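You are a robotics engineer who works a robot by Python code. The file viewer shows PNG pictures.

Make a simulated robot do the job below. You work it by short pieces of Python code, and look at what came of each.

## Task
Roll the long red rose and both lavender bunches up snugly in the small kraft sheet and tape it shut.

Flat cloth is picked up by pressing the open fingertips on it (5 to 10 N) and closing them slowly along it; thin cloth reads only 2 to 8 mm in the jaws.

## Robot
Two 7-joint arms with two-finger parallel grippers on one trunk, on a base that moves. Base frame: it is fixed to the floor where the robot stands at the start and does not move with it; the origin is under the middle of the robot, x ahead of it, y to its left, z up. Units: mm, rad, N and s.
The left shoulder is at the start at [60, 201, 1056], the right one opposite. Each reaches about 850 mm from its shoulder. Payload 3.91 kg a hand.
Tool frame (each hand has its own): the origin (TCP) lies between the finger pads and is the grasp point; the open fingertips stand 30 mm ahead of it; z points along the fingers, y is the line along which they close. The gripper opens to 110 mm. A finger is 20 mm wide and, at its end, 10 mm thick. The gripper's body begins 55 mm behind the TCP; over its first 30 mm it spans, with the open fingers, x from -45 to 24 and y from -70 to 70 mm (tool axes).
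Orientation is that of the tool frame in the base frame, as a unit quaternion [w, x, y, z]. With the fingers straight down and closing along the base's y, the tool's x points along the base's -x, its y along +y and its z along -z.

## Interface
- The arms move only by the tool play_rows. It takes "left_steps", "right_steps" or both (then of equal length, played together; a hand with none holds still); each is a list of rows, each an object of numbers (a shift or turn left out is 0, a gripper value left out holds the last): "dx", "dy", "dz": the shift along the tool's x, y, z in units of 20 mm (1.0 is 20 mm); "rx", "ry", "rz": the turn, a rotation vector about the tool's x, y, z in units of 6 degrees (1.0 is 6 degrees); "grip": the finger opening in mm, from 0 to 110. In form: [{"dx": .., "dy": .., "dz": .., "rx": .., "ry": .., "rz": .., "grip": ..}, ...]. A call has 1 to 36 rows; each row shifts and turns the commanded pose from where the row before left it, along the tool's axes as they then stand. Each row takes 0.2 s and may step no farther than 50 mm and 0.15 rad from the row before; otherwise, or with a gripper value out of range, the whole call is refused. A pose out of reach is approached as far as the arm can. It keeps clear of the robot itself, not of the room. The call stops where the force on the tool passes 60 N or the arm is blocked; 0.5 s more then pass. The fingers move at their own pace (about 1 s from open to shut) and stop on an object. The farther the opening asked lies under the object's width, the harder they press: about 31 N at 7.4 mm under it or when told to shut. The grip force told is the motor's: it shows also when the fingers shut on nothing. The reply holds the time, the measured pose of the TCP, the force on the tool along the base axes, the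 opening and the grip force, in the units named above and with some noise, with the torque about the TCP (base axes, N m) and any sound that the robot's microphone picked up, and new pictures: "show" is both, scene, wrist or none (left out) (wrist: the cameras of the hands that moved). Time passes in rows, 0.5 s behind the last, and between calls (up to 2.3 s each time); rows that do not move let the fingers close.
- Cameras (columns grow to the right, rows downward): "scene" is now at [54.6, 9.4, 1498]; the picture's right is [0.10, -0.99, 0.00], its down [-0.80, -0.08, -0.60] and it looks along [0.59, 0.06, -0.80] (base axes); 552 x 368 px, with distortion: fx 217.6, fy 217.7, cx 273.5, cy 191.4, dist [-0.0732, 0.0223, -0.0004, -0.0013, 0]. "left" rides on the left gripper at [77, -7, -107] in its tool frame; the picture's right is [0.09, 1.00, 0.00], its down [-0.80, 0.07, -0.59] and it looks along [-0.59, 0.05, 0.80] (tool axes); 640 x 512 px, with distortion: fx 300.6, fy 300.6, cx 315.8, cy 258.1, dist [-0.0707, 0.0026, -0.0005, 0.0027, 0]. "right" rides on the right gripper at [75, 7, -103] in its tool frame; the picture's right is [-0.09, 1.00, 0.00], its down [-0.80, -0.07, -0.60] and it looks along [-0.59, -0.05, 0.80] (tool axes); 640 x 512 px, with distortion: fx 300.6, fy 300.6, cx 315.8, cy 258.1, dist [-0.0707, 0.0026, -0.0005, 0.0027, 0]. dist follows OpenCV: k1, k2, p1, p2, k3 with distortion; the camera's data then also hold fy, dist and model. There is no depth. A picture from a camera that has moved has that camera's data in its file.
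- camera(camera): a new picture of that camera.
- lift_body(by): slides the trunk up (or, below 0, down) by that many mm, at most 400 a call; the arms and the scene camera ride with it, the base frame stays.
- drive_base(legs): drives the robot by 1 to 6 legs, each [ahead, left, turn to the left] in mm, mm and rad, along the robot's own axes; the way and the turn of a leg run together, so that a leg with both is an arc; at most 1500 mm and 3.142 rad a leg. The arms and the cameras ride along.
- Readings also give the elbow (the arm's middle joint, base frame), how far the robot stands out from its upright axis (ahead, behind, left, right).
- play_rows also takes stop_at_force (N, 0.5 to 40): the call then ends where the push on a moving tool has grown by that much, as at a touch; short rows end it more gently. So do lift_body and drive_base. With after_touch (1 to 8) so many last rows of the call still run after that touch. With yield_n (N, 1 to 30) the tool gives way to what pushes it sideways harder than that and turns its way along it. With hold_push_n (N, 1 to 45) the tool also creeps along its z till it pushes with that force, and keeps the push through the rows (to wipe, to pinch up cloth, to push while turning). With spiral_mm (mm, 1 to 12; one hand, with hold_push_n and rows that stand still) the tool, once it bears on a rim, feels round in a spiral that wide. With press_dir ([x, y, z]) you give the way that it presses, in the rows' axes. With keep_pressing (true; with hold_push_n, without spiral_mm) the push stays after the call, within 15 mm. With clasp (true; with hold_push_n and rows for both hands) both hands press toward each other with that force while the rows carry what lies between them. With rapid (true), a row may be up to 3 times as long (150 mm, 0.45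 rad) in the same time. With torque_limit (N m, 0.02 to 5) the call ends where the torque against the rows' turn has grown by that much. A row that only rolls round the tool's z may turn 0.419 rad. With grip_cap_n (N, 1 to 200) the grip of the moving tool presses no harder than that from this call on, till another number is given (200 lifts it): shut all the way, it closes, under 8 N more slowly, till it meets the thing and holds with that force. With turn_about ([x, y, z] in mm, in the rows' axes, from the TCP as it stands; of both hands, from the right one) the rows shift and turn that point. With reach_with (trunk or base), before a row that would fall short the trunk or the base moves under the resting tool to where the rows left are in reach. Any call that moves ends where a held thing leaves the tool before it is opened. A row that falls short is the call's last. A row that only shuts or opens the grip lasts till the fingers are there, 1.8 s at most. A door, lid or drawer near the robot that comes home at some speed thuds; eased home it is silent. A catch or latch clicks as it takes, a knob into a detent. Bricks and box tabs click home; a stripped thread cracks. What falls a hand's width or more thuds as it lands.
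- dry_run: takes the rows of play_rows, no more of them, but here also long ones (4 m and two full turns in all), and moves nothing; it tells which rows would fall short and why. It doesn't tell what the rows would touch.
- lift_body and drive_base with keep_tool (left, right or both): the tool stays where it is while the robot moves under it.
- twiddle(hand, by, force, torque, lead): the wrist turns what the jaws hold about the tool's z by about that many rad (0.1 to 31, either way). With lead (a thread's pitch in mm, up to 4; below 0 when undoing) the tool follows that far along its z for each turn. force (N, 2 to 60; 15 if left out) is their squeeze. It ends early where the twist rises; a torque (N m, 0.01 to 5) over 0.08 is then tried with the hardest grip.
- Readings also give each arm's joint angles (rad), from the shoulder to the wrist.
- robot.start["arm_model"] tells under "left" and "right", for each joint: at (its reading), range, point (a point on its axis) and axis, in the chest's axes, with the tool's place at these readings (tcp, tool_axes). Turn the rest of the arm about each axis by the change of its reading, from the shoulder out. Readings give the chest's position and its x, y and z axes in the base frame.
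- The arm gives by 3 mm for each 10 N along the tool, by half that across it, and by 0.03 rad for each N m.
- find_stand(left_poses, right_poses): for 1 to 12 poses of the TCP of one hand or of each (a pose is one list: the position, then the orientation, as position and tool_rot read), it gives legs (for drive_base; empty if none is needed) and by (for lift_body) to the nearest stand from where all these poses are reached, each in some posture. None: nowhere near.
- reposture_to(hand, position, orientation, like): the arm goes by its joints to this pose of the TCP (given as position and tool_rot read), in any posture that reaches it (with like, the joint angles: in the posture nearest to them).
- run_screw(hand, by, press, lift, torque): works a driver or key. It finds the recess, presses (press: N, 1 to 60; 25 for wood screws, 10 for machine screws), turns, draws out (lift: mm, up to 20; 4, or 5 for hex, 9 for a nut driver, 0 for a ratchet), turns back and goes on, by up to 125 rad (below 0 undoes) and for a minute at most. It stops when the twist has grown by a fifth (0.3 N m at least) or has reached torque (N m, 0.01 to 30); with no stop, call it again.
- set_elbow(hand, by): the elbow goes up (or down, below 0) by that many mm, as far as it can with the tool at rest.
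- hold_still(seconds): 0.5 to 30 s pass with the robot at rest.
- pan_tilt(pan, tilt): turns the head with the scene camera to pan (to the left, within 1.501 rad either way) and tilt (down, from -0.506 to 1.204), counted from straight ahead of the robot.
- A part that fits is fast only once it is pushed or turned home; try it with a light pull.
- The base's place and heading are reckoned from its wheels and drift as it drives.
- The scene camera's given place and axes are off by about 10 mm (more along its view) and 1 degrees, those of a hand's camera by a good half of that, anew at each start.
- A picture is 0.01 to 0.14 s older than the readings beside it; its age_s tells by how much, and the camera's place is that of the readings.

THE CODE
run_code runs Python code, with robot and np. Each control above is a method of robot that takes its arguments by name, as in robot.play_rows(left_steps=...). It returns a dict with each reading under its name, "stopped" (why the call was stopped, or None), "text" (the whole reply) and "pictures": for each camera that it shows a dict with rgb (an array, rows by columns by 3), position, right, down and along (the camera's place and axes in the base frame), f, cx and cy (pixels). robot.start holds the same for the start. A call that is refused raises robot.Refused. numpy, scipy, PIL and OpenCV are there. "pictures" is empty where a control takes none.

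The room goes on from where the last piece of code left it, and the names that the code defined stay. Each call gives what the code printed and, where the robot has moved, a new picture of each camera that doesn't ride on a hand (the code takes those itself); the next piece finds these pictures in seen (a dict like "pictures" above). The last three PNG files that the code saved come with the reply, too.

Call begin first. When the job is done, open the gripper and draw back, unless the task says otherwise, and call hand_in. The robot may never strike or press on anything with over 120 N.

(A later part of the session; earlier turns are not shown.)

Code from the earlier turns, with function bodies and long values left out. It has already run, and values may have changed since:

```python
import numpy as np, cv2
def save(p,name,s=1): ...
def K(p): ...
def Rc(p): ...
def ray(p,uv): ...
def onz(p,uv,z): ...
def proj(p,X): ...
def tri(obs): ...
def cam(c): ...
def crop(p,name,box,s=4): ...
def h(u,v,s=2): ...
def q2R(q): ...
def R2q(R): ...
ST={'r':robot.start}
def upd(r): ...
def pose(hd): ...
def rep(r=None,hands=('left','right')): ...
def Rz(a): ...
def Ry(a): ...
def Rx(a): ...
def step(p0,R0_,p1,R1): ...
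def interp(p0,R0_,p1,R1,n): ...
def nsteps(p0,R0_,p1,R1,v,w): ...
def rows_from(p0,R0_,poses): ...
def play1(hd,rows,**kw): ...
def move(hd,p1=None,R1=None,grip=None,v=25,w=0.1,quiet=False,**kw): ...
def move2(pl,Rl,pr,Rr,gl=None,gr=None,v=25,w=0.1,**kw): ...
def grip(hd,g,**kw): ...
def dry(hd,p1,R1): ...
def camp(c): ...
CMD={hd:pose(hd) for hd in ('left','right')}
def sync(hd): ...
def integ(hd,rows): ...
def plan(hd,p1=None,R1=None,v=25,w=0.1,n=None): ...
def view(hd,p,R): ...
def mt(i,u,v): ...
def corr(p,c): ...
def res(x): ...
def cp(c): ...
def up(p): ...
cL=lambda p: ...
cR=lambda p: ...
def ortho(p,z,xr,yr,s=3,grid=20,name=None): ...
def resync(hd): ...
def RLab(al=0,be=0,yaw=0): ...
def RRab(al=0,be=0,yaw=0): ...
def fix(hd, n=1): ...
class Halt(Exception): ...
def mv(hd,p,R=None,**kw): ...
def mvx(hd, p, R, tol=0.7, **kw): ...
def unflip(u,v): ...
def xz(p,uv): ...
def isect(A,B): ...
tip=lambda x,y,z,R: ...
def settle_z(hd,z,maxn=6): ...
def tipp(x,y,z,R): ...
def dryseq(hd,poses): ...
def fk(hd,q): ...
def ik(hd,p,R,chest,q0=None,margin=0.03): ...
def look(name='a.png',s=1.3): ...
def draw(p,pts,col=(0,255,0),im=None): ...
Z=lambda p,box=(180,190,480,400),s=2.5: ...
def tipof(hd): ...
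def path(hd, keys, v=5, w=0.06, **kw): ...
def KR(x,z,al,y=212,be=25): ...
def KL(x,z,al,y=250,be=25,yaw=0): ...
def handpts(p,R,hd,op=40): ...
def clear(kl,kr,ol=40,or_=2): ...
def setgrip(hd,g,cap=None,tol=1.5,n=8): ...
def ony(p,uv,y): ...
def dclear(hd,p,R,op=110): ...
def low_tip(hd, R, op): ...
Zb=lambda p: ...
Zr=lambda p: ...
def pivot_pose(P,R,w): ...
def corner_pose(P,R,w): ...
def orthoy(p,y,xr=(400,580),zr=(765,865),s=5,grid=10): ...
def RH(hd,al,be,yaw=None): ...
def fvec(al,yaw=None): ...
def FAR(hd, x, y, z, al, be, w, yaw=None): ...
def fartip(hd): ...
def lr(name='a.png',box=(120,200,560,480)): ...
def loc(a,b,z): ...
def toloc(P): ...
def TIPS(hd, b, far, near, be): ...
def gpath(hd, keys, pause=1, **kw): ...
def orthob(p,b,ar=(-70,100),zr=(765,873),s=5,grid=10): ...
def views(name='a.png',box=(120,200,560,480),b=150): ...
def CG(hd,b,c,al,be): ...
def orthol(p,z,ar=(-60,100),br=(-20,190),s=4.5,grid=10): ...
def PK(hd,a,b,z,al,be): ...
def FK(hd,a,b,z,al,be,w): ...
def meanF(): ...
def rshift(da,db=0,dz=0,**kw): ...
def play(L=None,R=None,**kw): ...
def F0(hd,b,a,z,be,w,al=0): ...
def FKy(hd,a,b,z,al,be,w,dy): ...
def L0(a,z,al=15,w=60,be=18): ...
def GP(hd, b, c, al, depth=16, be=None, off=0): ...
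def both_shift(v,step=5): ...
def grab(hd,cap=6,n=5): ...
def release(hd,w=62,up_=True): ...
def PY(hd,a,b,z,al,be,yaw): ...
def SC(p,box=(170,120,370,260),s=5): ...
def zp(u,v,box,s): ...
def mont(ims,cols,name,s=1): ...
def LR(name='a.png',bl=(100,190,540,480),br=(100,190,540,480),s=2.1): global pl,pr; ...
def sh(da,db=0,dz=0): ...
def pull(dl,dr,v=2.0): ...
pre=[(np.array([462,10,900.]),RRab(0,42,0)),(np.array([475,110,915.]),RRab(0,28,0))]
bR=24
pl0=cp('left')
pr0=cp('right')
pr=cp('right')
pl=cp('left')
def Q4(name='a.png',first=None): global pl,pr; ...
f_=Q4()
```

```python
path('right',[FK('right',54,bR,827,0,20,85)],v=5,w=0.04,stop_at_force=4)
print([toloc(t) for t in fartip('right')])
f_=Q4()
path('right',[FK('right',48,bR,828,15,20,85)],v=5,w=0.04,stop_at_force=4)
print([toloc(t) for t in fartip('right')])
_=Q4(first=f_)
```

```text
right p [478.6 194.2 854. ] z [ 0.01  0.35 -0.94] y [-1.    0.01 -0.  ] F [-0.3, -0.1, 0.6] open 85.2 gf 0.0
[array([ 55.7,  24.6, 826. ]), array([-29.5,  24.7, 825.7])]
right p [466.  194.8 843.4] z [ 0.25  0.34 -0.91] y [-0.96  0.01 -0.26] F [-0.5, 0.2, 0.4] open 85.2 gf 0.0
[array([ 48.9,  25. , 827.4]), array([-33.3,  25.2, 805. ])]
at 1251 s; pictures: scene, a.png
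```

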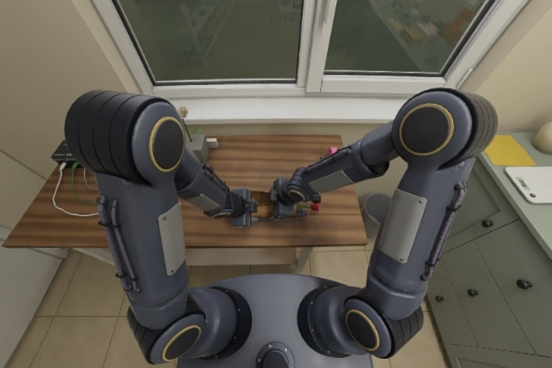

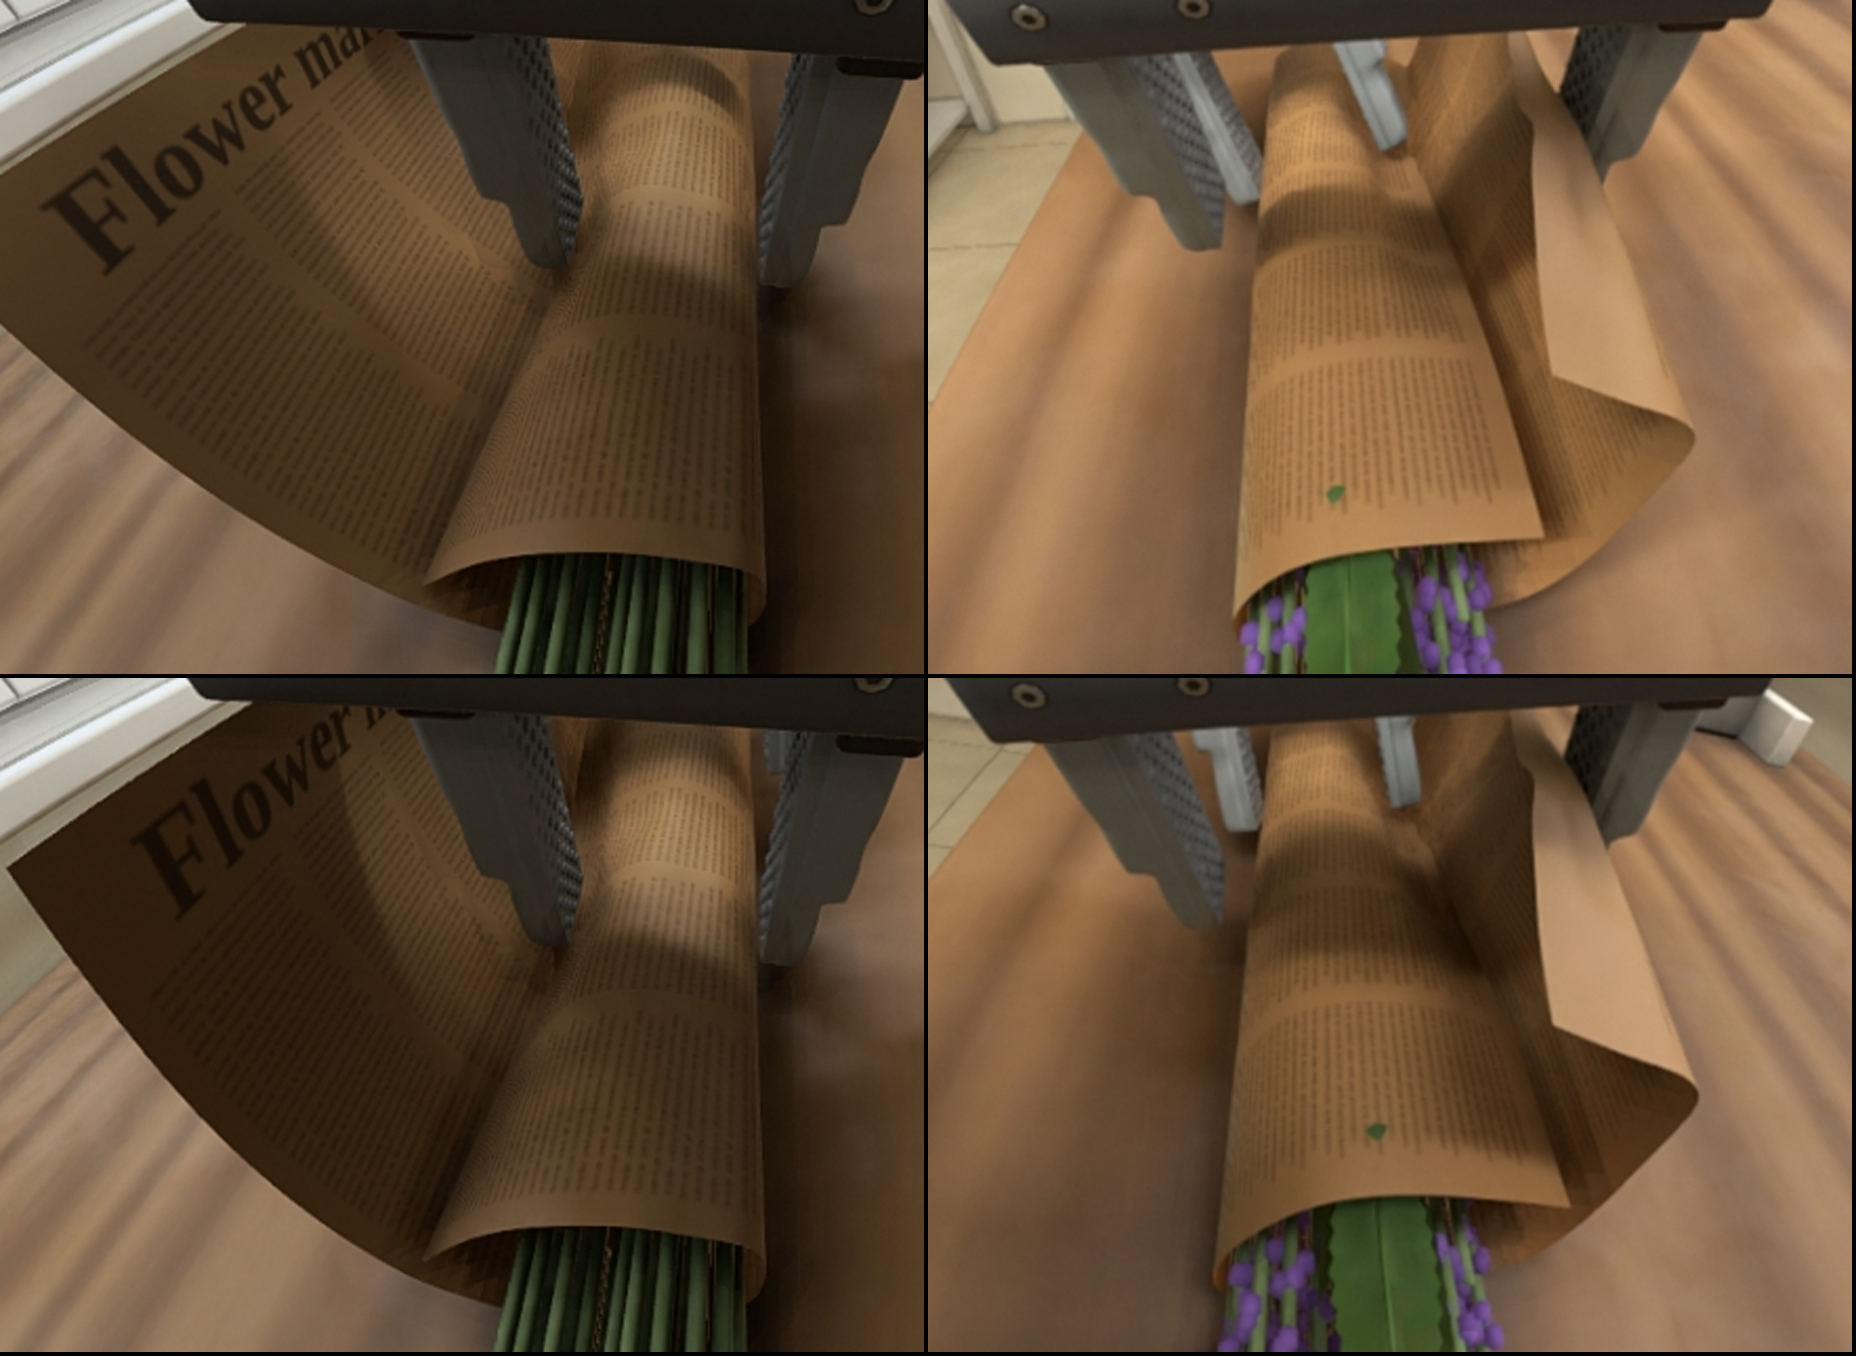

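```python
gpath('right',[TIPS('right',bR,(46,828),(-31,797),20),TIPS('right',bR,(43,827.5),(-28,790),20)],pause=2,grip_cap_n=8)
f_=Q4()
gpath('right',[TIPS('right',bR,(38.5,825),(-27.5,790),20),TIPS('right',bR,(34,822.5),(-27,790),20)],pause=2)
_=Q4(first=f_); print(meanF())
```

```text
right p [460.  194.7 832.3] z [ 0.44  0.33 -0.83] y [-0.88  0.01 -0.47] F [0.6, 0.3, 0.9] open 80.0 gf 0.1
tips [array([ 43. ,  24.7, 826.1]), array([-27.7,  25. , 788.7])]
right p [455.8 195.8 830.5] z [ 0.45  0.34 -0.83] y [-0.88  0.01 -0.47] F [-0.2, -0.1, 0.5] open 69.1 gf 0.0
tips [array([ 34.,  26., 822.]), array([-27. ,  26.2, 789.4])]
([array([-0.89, -0.61,  0.1 ]), array([ 0.3, -0.4,  0. ])], 0.1, 69.1)
at 1256 s; pictures: scene, a.png
```

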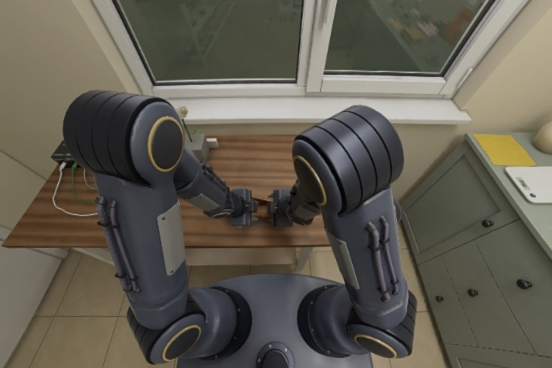

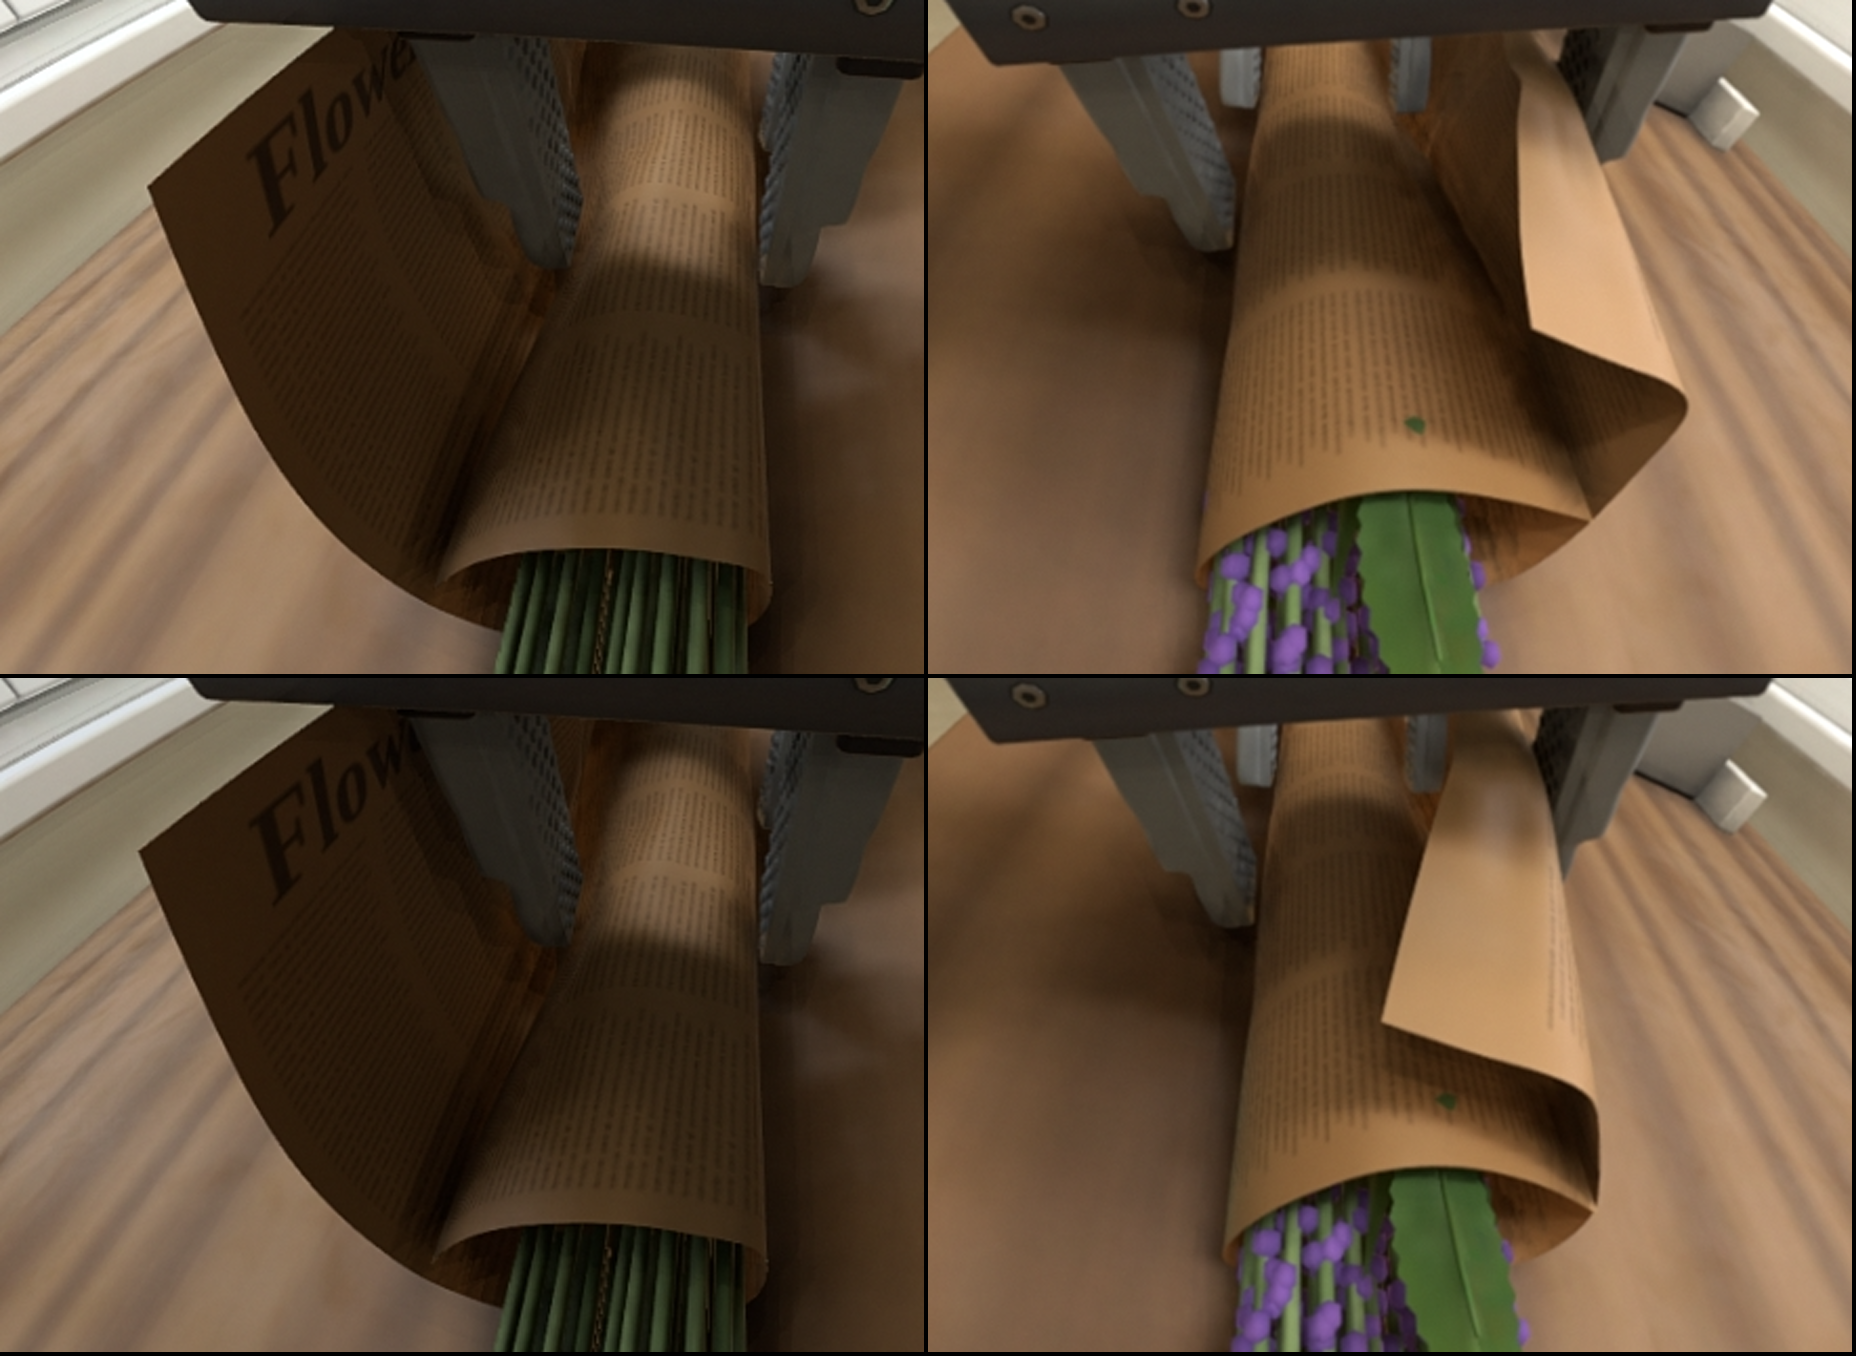

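```python
gpath('right',[TIPS('right',bR,(30,819),(-27,790),20),TIPS('right',bR,(26.5,816),(-26.5,790),20)],pause=2)
f_=Q4(); print(meanF())
p,R=CMD['left']
path('left',[(p-14*R[:,2],R)],v=3,stop_at_force=5)
_=Q4(first=f_); print(meanF())
```

```text
right p [453.5 194.4 826.5] z [ 0.42  0.34 -0.84] y [-0.89  0.01 -0.45] F [-0.8, -0.6, 0.4] open 57.3 gf 0.3
tips [array([ 26.1,  24.5, 814.1]), array([-25.1,  24.7, 788.5])]
([array([-0.5, -0. ,  0.1]), array([-0.7 , -0.11,  0.8 ])], 0.1, 62.1)
left p [445.4 271.2 838.2] z [ 0.33 -0.32 -0.89] y [ 0.94 -0.    0.35] F [0.0, -1.2, -0.3] open 44.5 gf 0.1
([array([-0.6 , -0.41,  0.9 ]), array([-0.3, -0.5,  0.3])], 0.0, 59.3)
at 1261 s; pictures: scene, a.png
```

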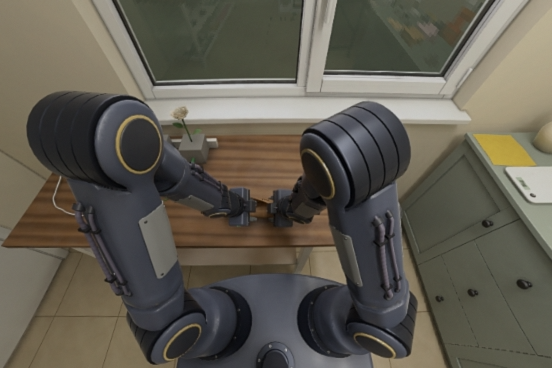

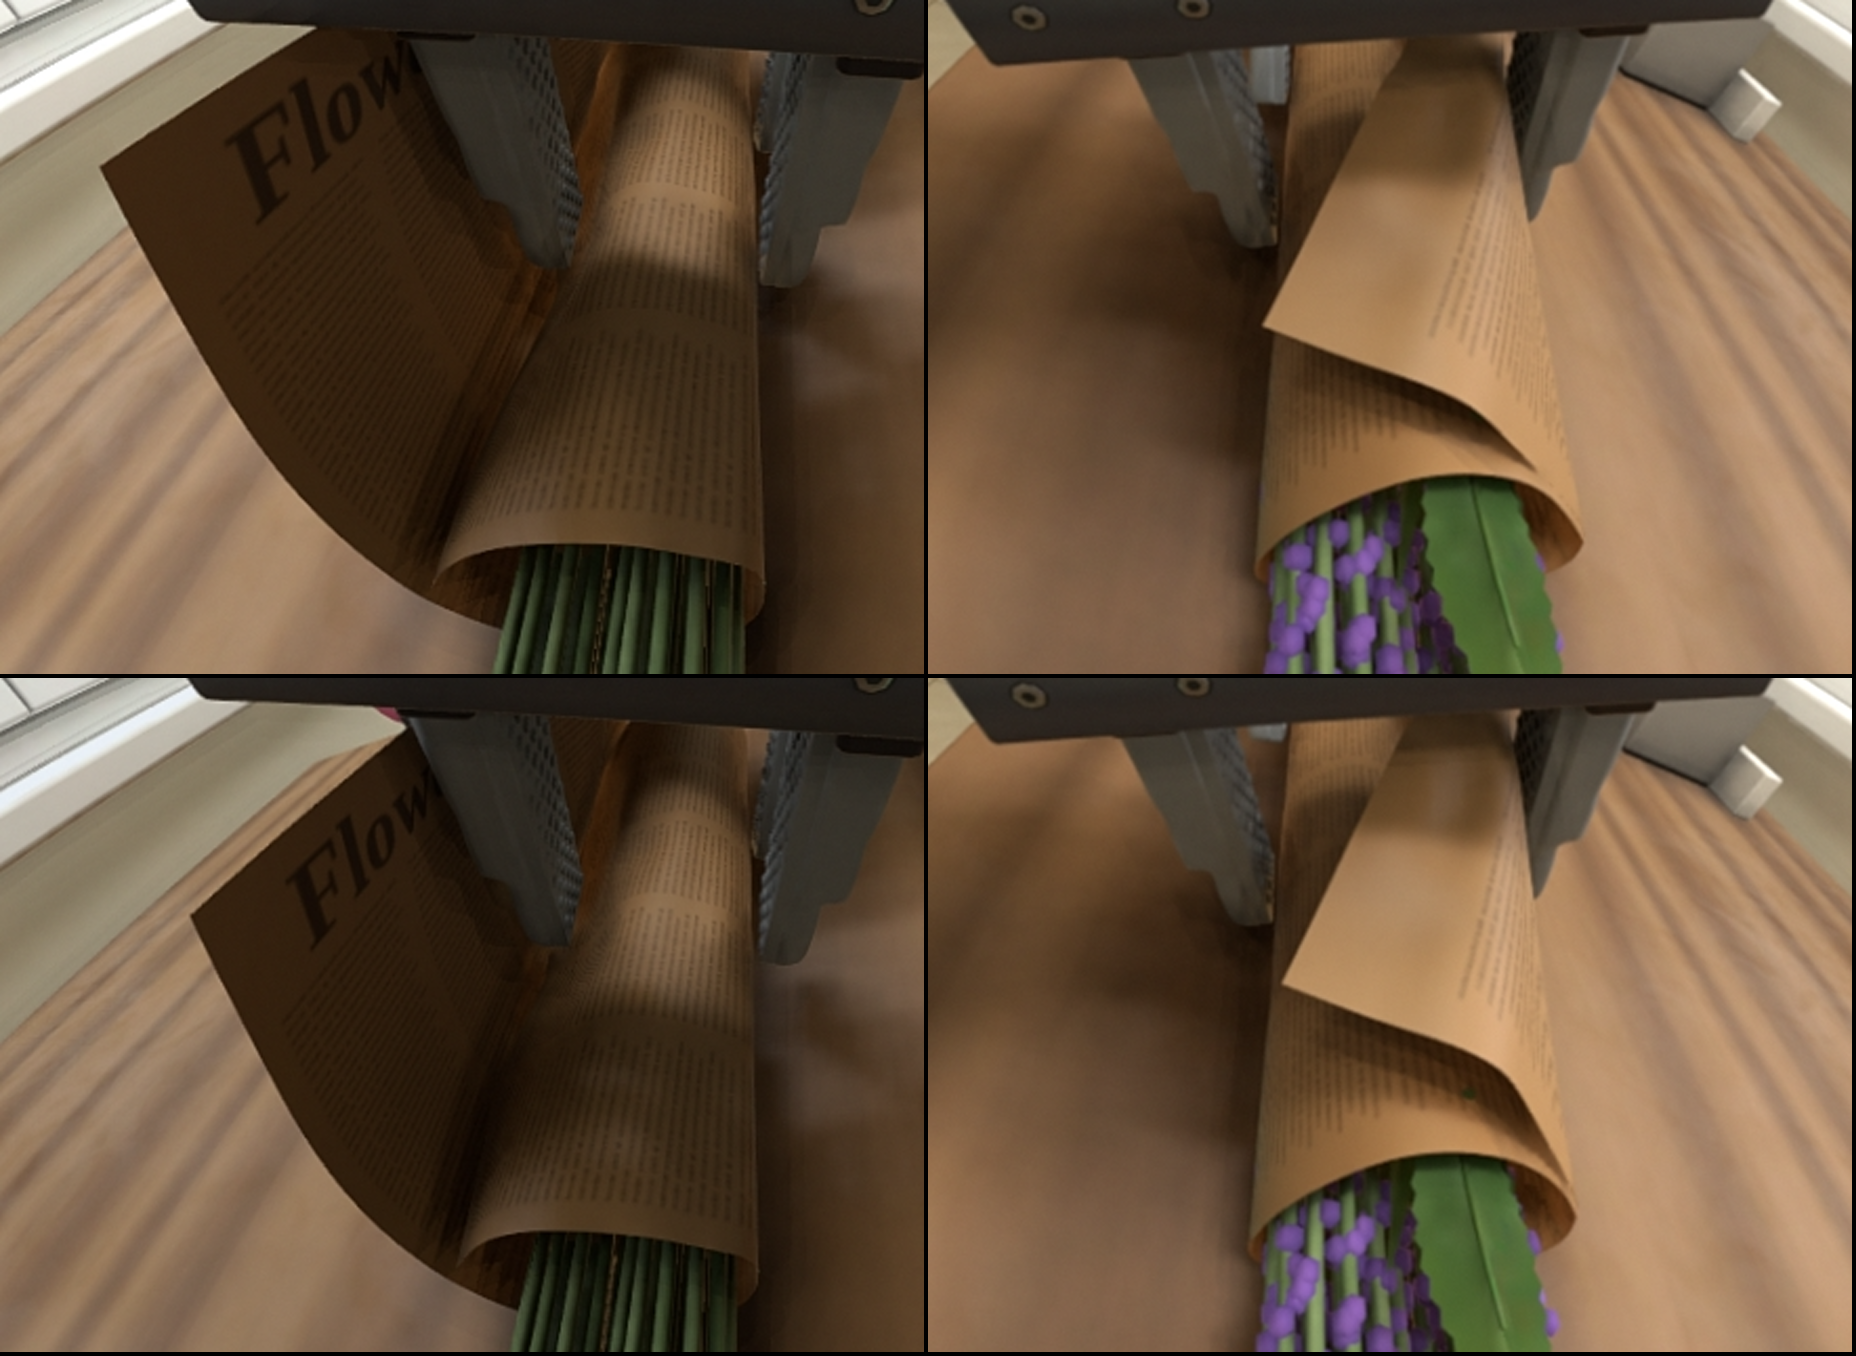

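```python
p,R=CMD['left']
path('left',[(p-30*R[:,2],R)],v=4,stop_at_force=5)
f_=Q4()
p,R=CMD['left']
path('left',[(p-45*R[:,2],R)],v=5,stop_at_force=5)
print([toloc(t) for t in fartip('left')])
_=Q4(first=f_); print(meanF())
```

```text
left p [435.9 282.3 866.1] z [ 0.33 -0.32 -0.89] y [ 0.94 -0.    0.35] F [0.5, -0.1, -0.9] open 44.5 gf 0.0
left p [419.3 296.3 905.7] z [ 0.33 -0.32 -0.89] y [ 0.94 -0.    0.35] F [-0.5, 0.7, 1.0] open 44.5 gf 0.2
[array([-16.3, 106.4, 887. ]), array([-57.9, 106.2, 871.2])]
([array([-0.6 , -0.01,  0.5 ]), array([0. , 0. , 0.4])], 0.0, 59.3)
at 1267 s; pictures: scene, a.png
```

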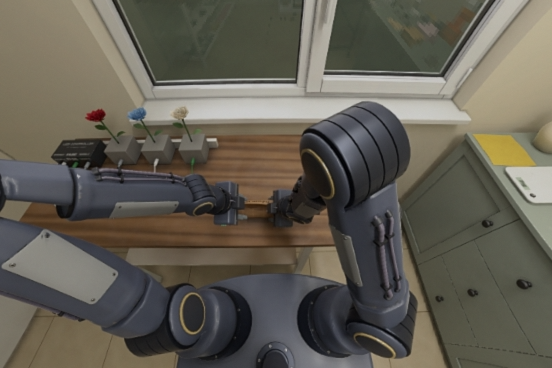

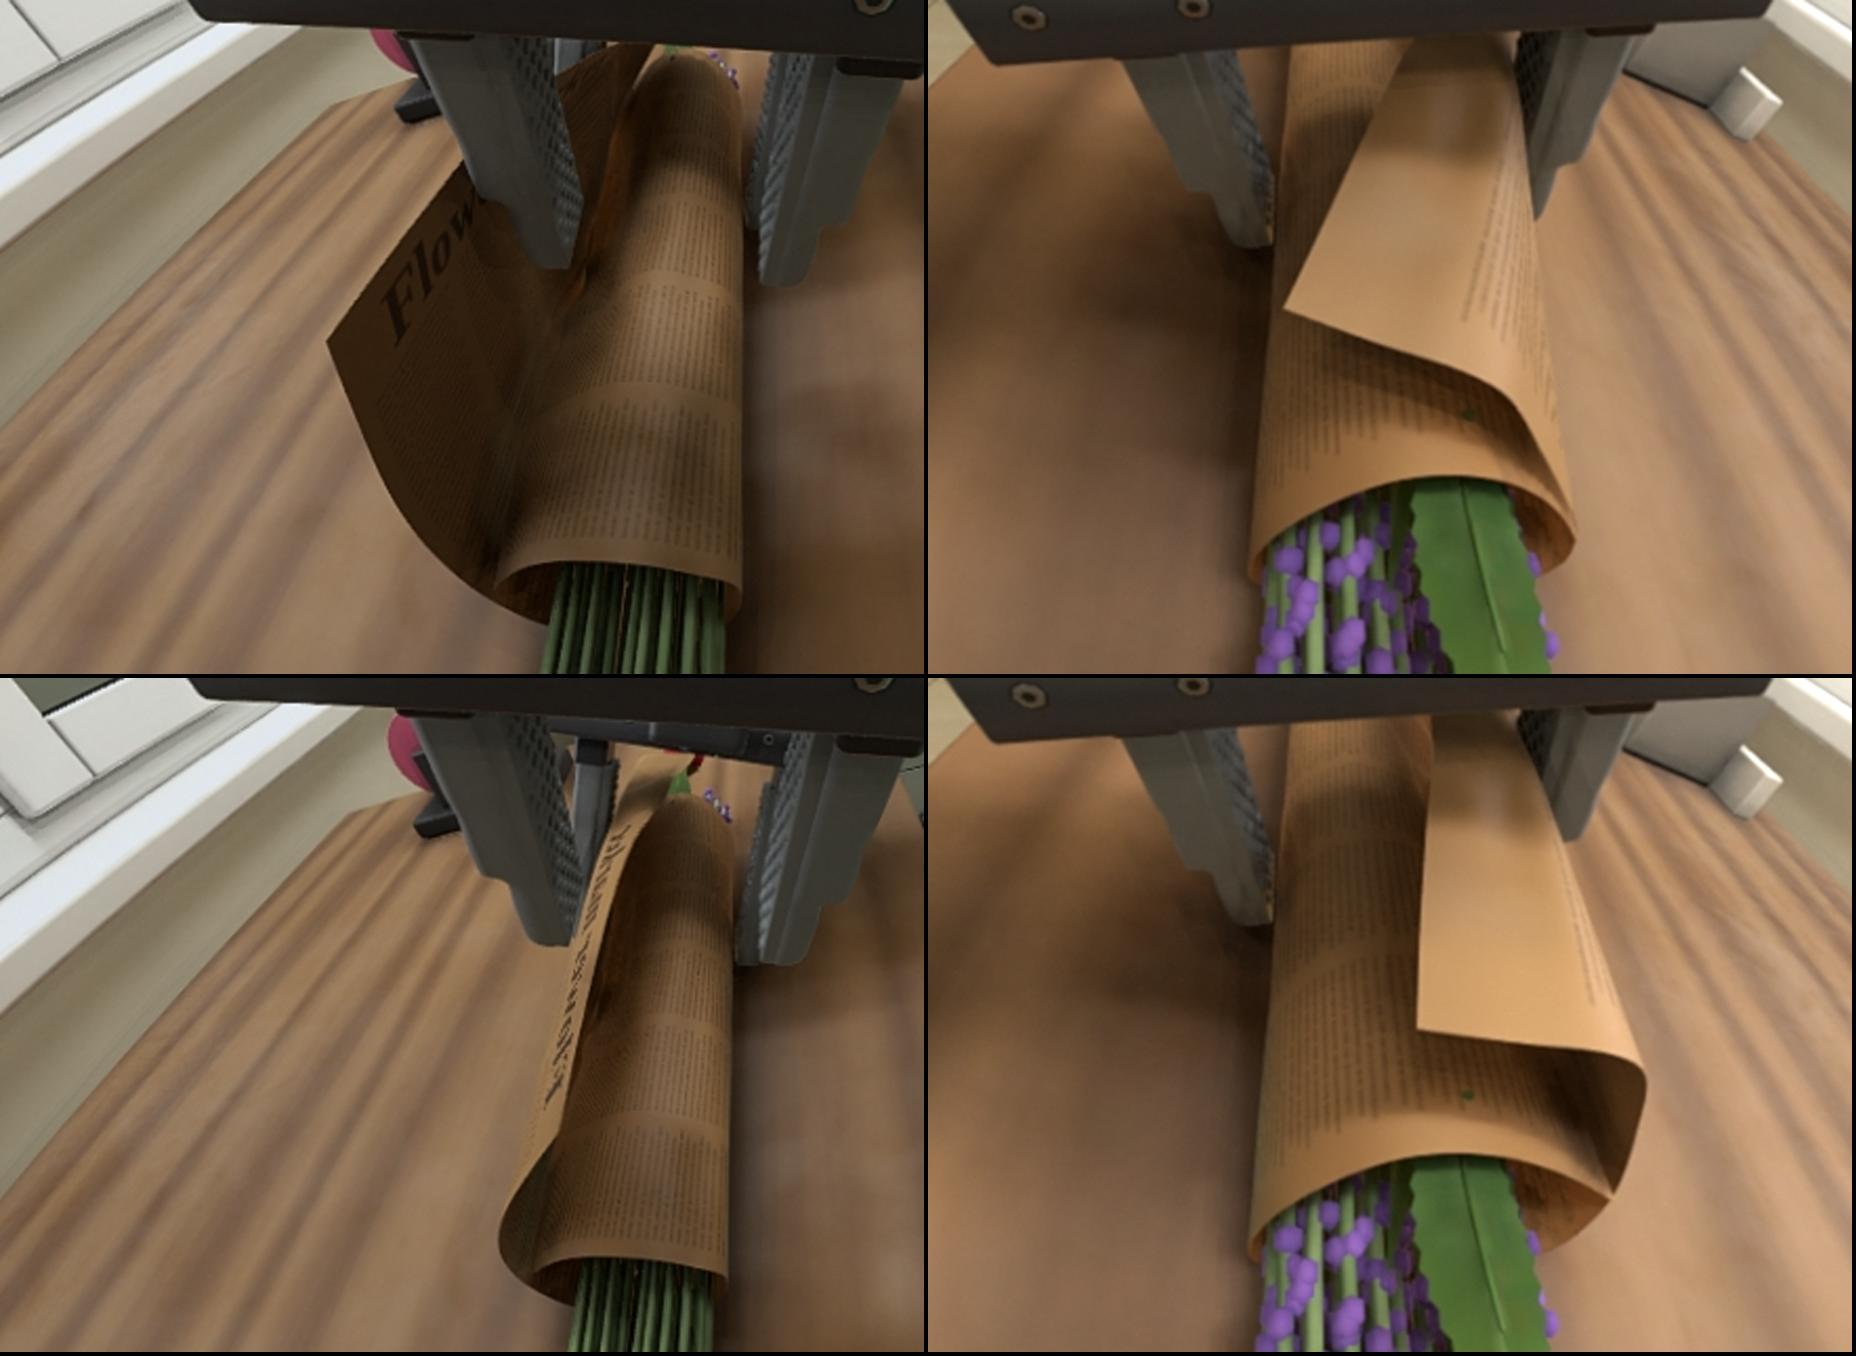

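```python
gpath('right',[TIPS('right',bR,(23.5,813.5),(-25.5,790),20)],pause=4,grip_cap_n=8)
f_=Q4(); print(meanF())
gpath('right',[TIPS('right',bR,(20,811),(-24.5,789.7),20)],pause=4)
_=Q4(first=f_); print(meanF()); rep()
```

```text
right p [452.6 195.3 825.3] z [ 0.41  0.33 -0.85] y [-0.9   0.01 -0.43] F [0.6, 0.2, -0.9] open 57.0 gf 0.5
tips [array([ 24.9,  25.3, 812.1]), array([-26.5,  25.4, 787.5])]
([array([-0.5, -0. ,  0. ]), array([0.5, 0.3, 0.2])], 0.0, 54.2)
right p [452.3 194.6 825.1] z [ 0.41  0.34 -0.85] y [-0.9   0.01 -0.43] F [1.0, -1.1, 0.4] open 48.4 gf 0.2
tips [array([ 20.7,  24.8, 810.1]), array([-23. ,  24.8, 789.3])]
([array([-0. ,  0.3,  0.6]), array([-1.1 ,  0.09,  0.  ])], 0.0, 49.3)
left p [419.5 296.2 905.5] z [ 0.33 -0.32 -0.89] y [ 0.94 -0.01  0.35] F [0.0, 0.3, 0.6] open 44.5 gf 0.0
right p [451.9 196.1 824. ] z [ 0.41  0.34 -0.85] y [-0.9   0.01 -0.43] F [-1.1, 0.1, 0.0] open 49.3 gf 0.0
at 1271 s; pictures: scene, a.png
```

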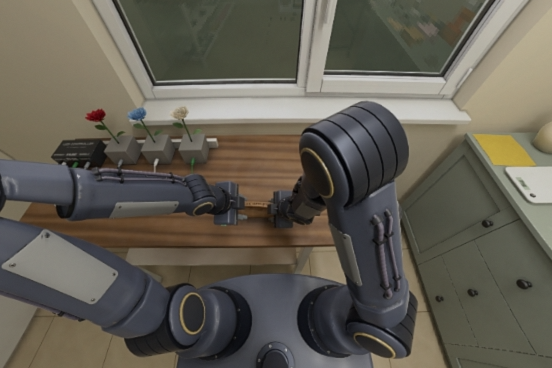

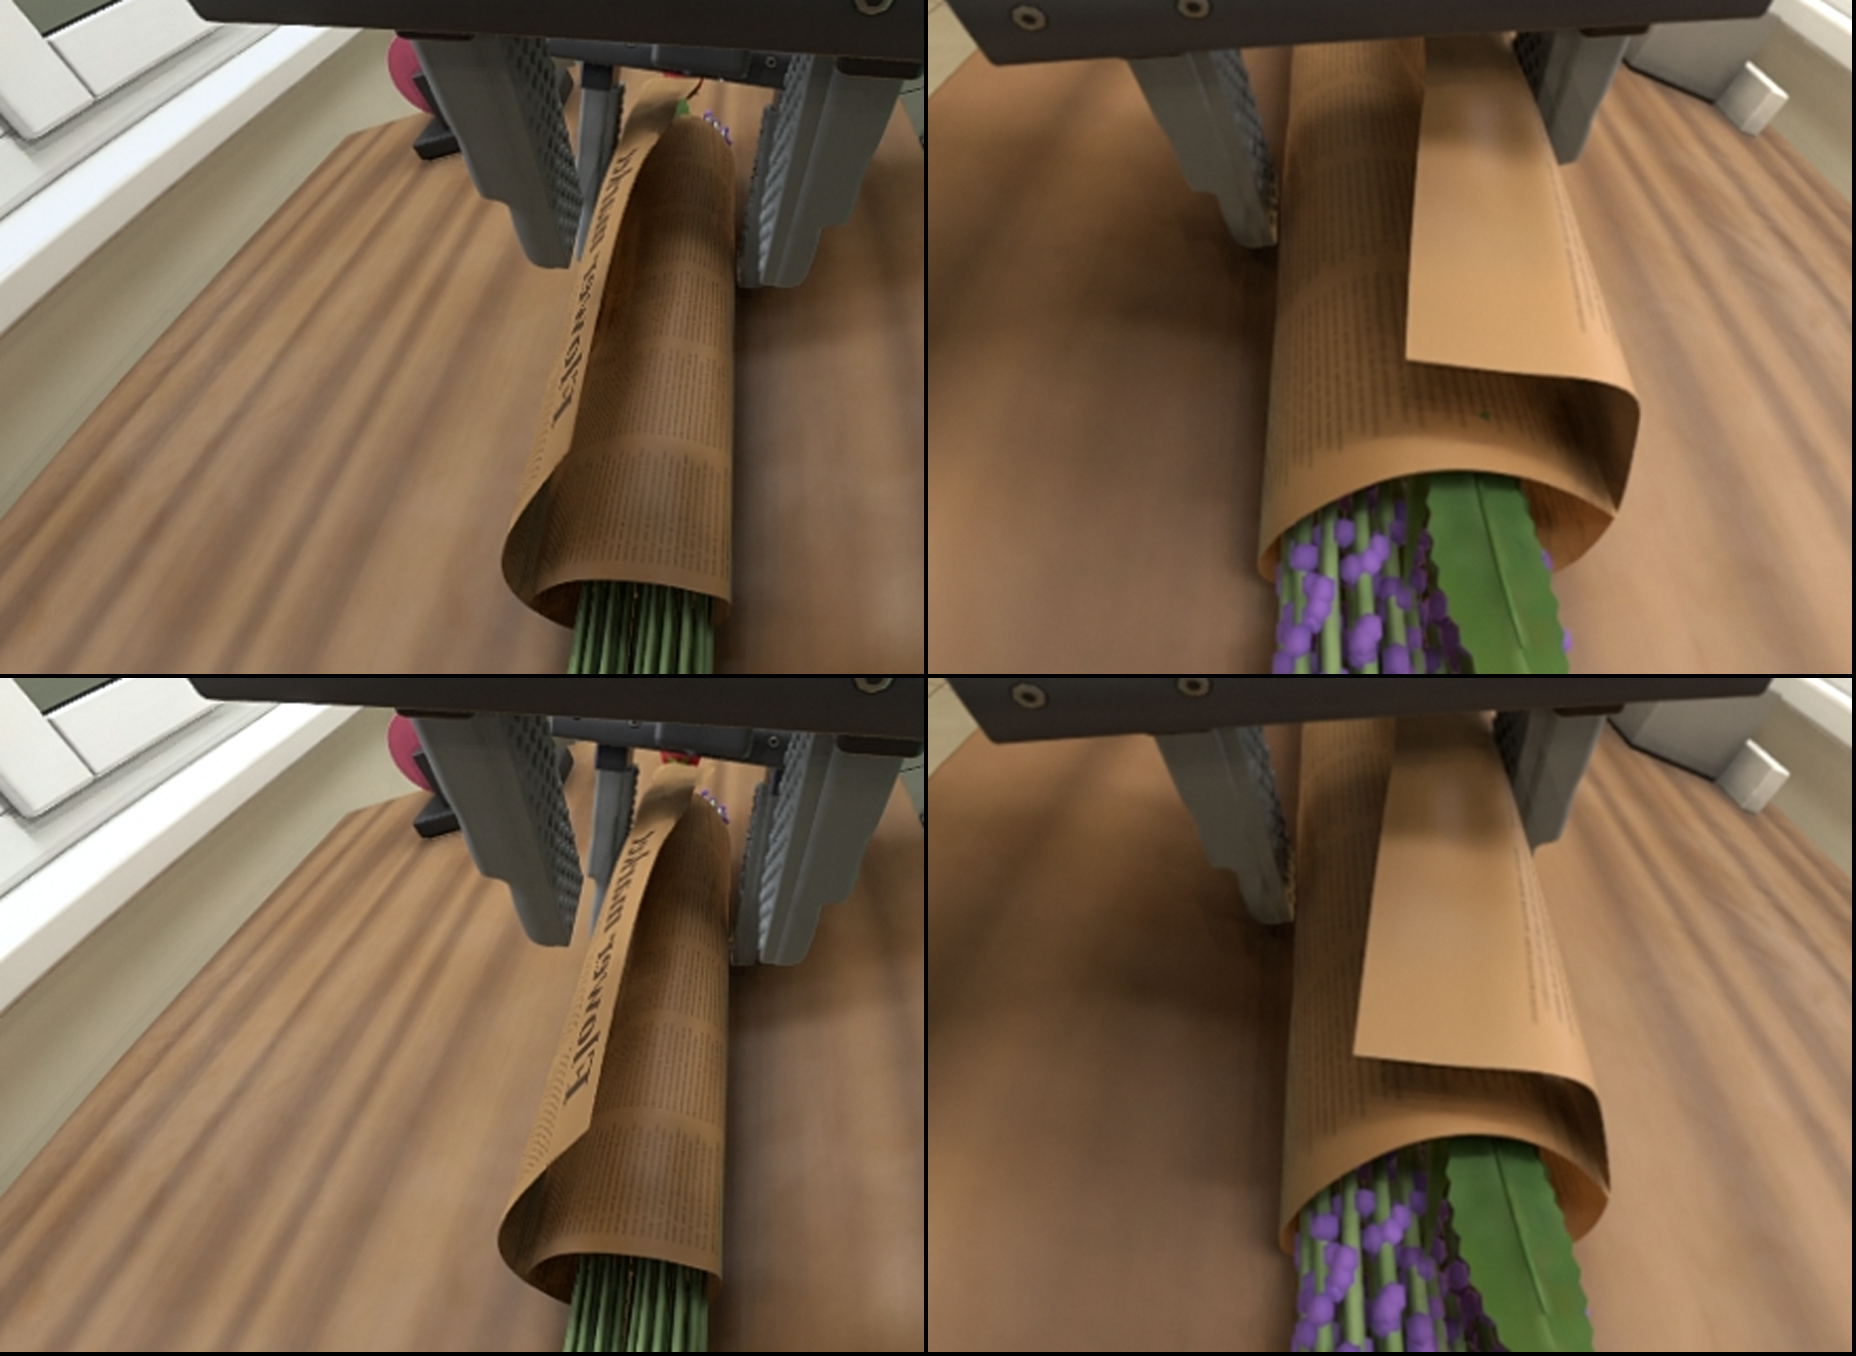

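```python
plA=pl
ks=[(np.array([440,400,920.]),RLab(0,30,0)),(np.array([452,440,852.]),RLab(0,52,0))]
dryseq('left',interp(*CMD['left'],*ks[0],3)+interp(*ks[0],*ks[1],3))
play1('left',[{'grip':90.0},{}],grip_cap_n=200)
path('left',ks,v=20,w=0.1)
pl=cp('left'); plE=pl
mont([Z(pl,(200,200,460,380),5)],1,'a.png')
mont([orthob(pl,160,ar=(-70,70),zr=(765,895),s=6),orthob(pl,80,ar=(-70,70),zr=(765,895),s=6)],2,'b.png')
print(ST['r']['left_elbow'],ST['r']['left_joint angles'])
```

```text
every row is in reach
left p [449.4 438.7 855.1] z [ 0.01 -0.78 -0.62] y [1.   0.01 0.  ] F [-0.3, 0.0, -0.5] open 90.3 gf 0.1
[211.2, 691.3, 1167.5] [1.203, 0.773, 0.887, 1.899, -0.087, 0.923, -1.916]
at 1276 s; pictures: scene, a.png, b.png
```

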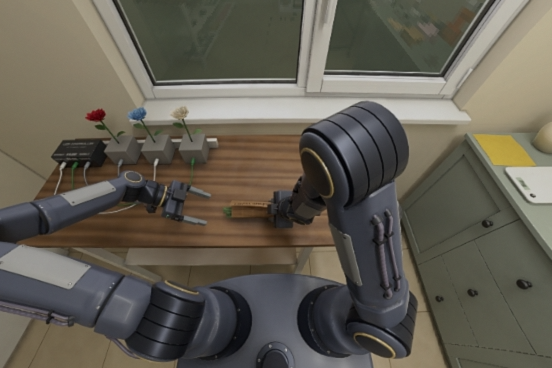

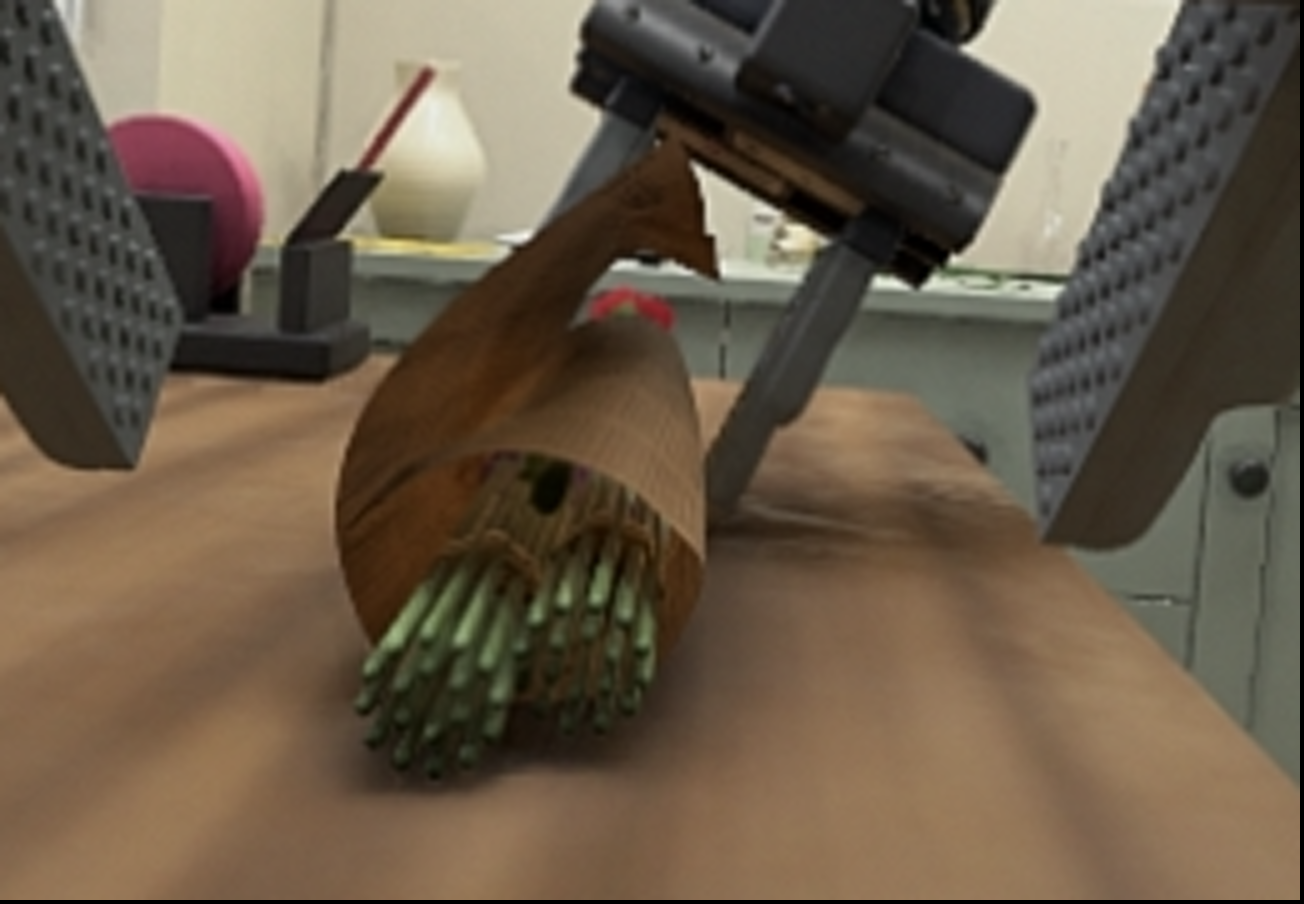

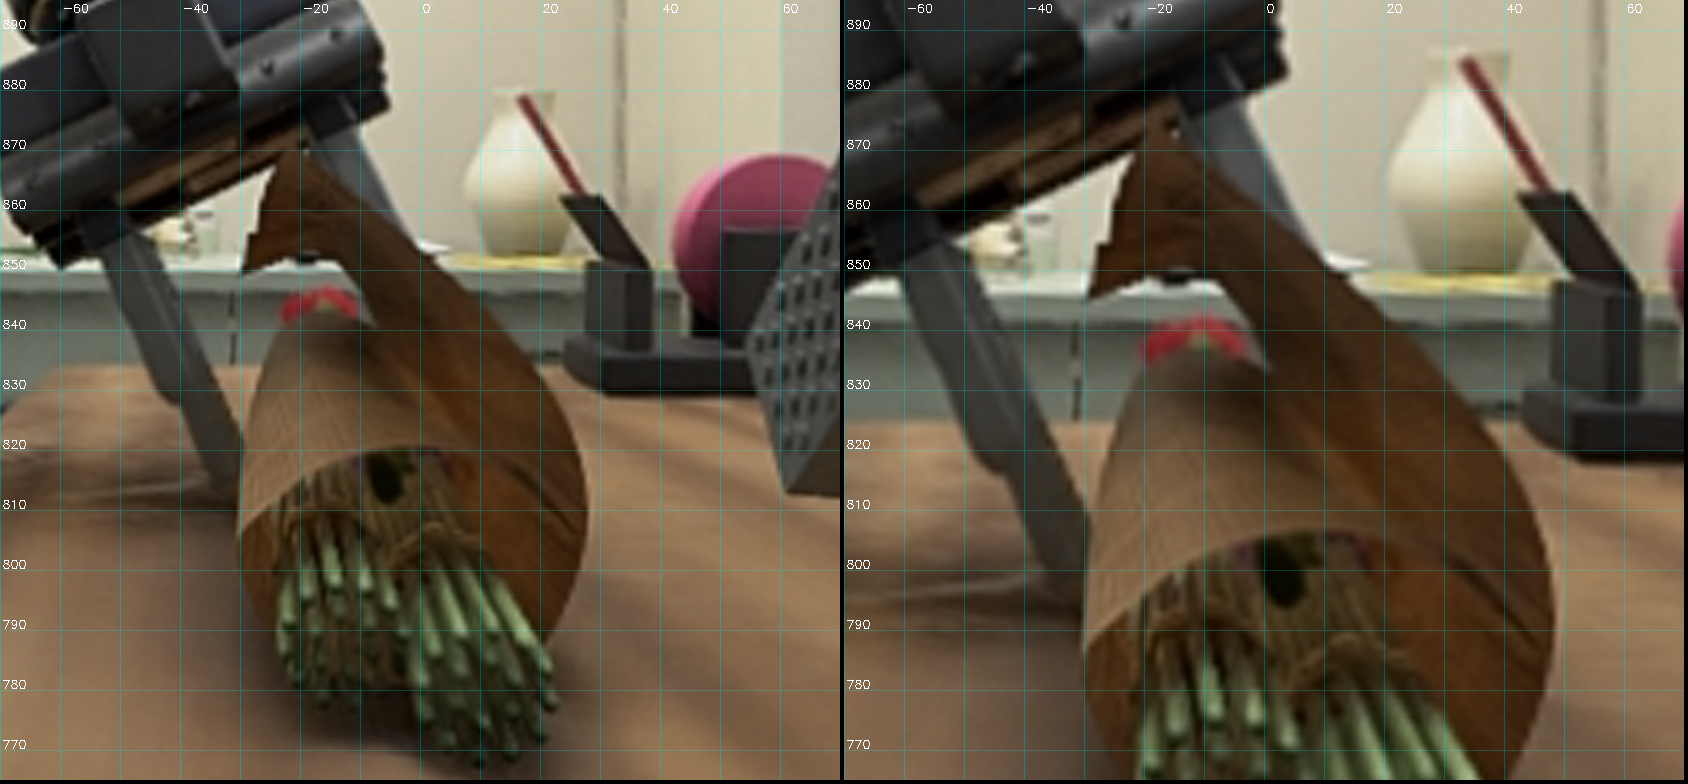

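```python
def NK(hd,a,b,z,al,be,w):
    r_=np.radians(al); return FK(hd,a+w*np.cos(r_),b,z+w*np.sin(r_),al,be,w)
bL=88
play1('left',[{'grip':45.0},{}],grip_cap_n=200)
ks=[(np.array([455,400,920.]),RLab(0,30,0)),NK('left',35,bL+15,890,-10,14,45),NK('left',32,bL,856,-10,13,45)]
k2=[NK('left',a,bL,z,-10,13,45) for a,z in ((22,846),(12,836.5),(5.5,831),(3,827))]
print([clear(q,CMD['right'],45,49) for q in ks+k2])
dryseq('left',interp(*CMD['left'],*ks[0],3)+interp(*ks[0],*ks[1],3)+ks[2:]+k2)
path('left',ks,v=18,w=0.1)
print([toloc(t) for t in fartip('left')])
_=Q4()
```

```text
[(159.0, 109.0, 2.4), (60.3, 98.1, 2.4), (35.5, 64.2, 2.4), (33.8, 54.2, 2.4), (29.0, 44.7, 2.4), (26.9, 39.2, 2.4), (26.1, 35.2, 2.4)]
every row is in reach
left p [525.2 273.8 882.7] z [-0.17 -0.22 -0.96] y [ 0.99 -0.   -0.17] F [0.7, -0.1, -0.4] open 44.8 gf 0.0
[array([ 75.9,  87.9, 850. ]), array([ 31.8,  87.6, 857.7])]
at 1281 s; pictures: scene, a.png
```

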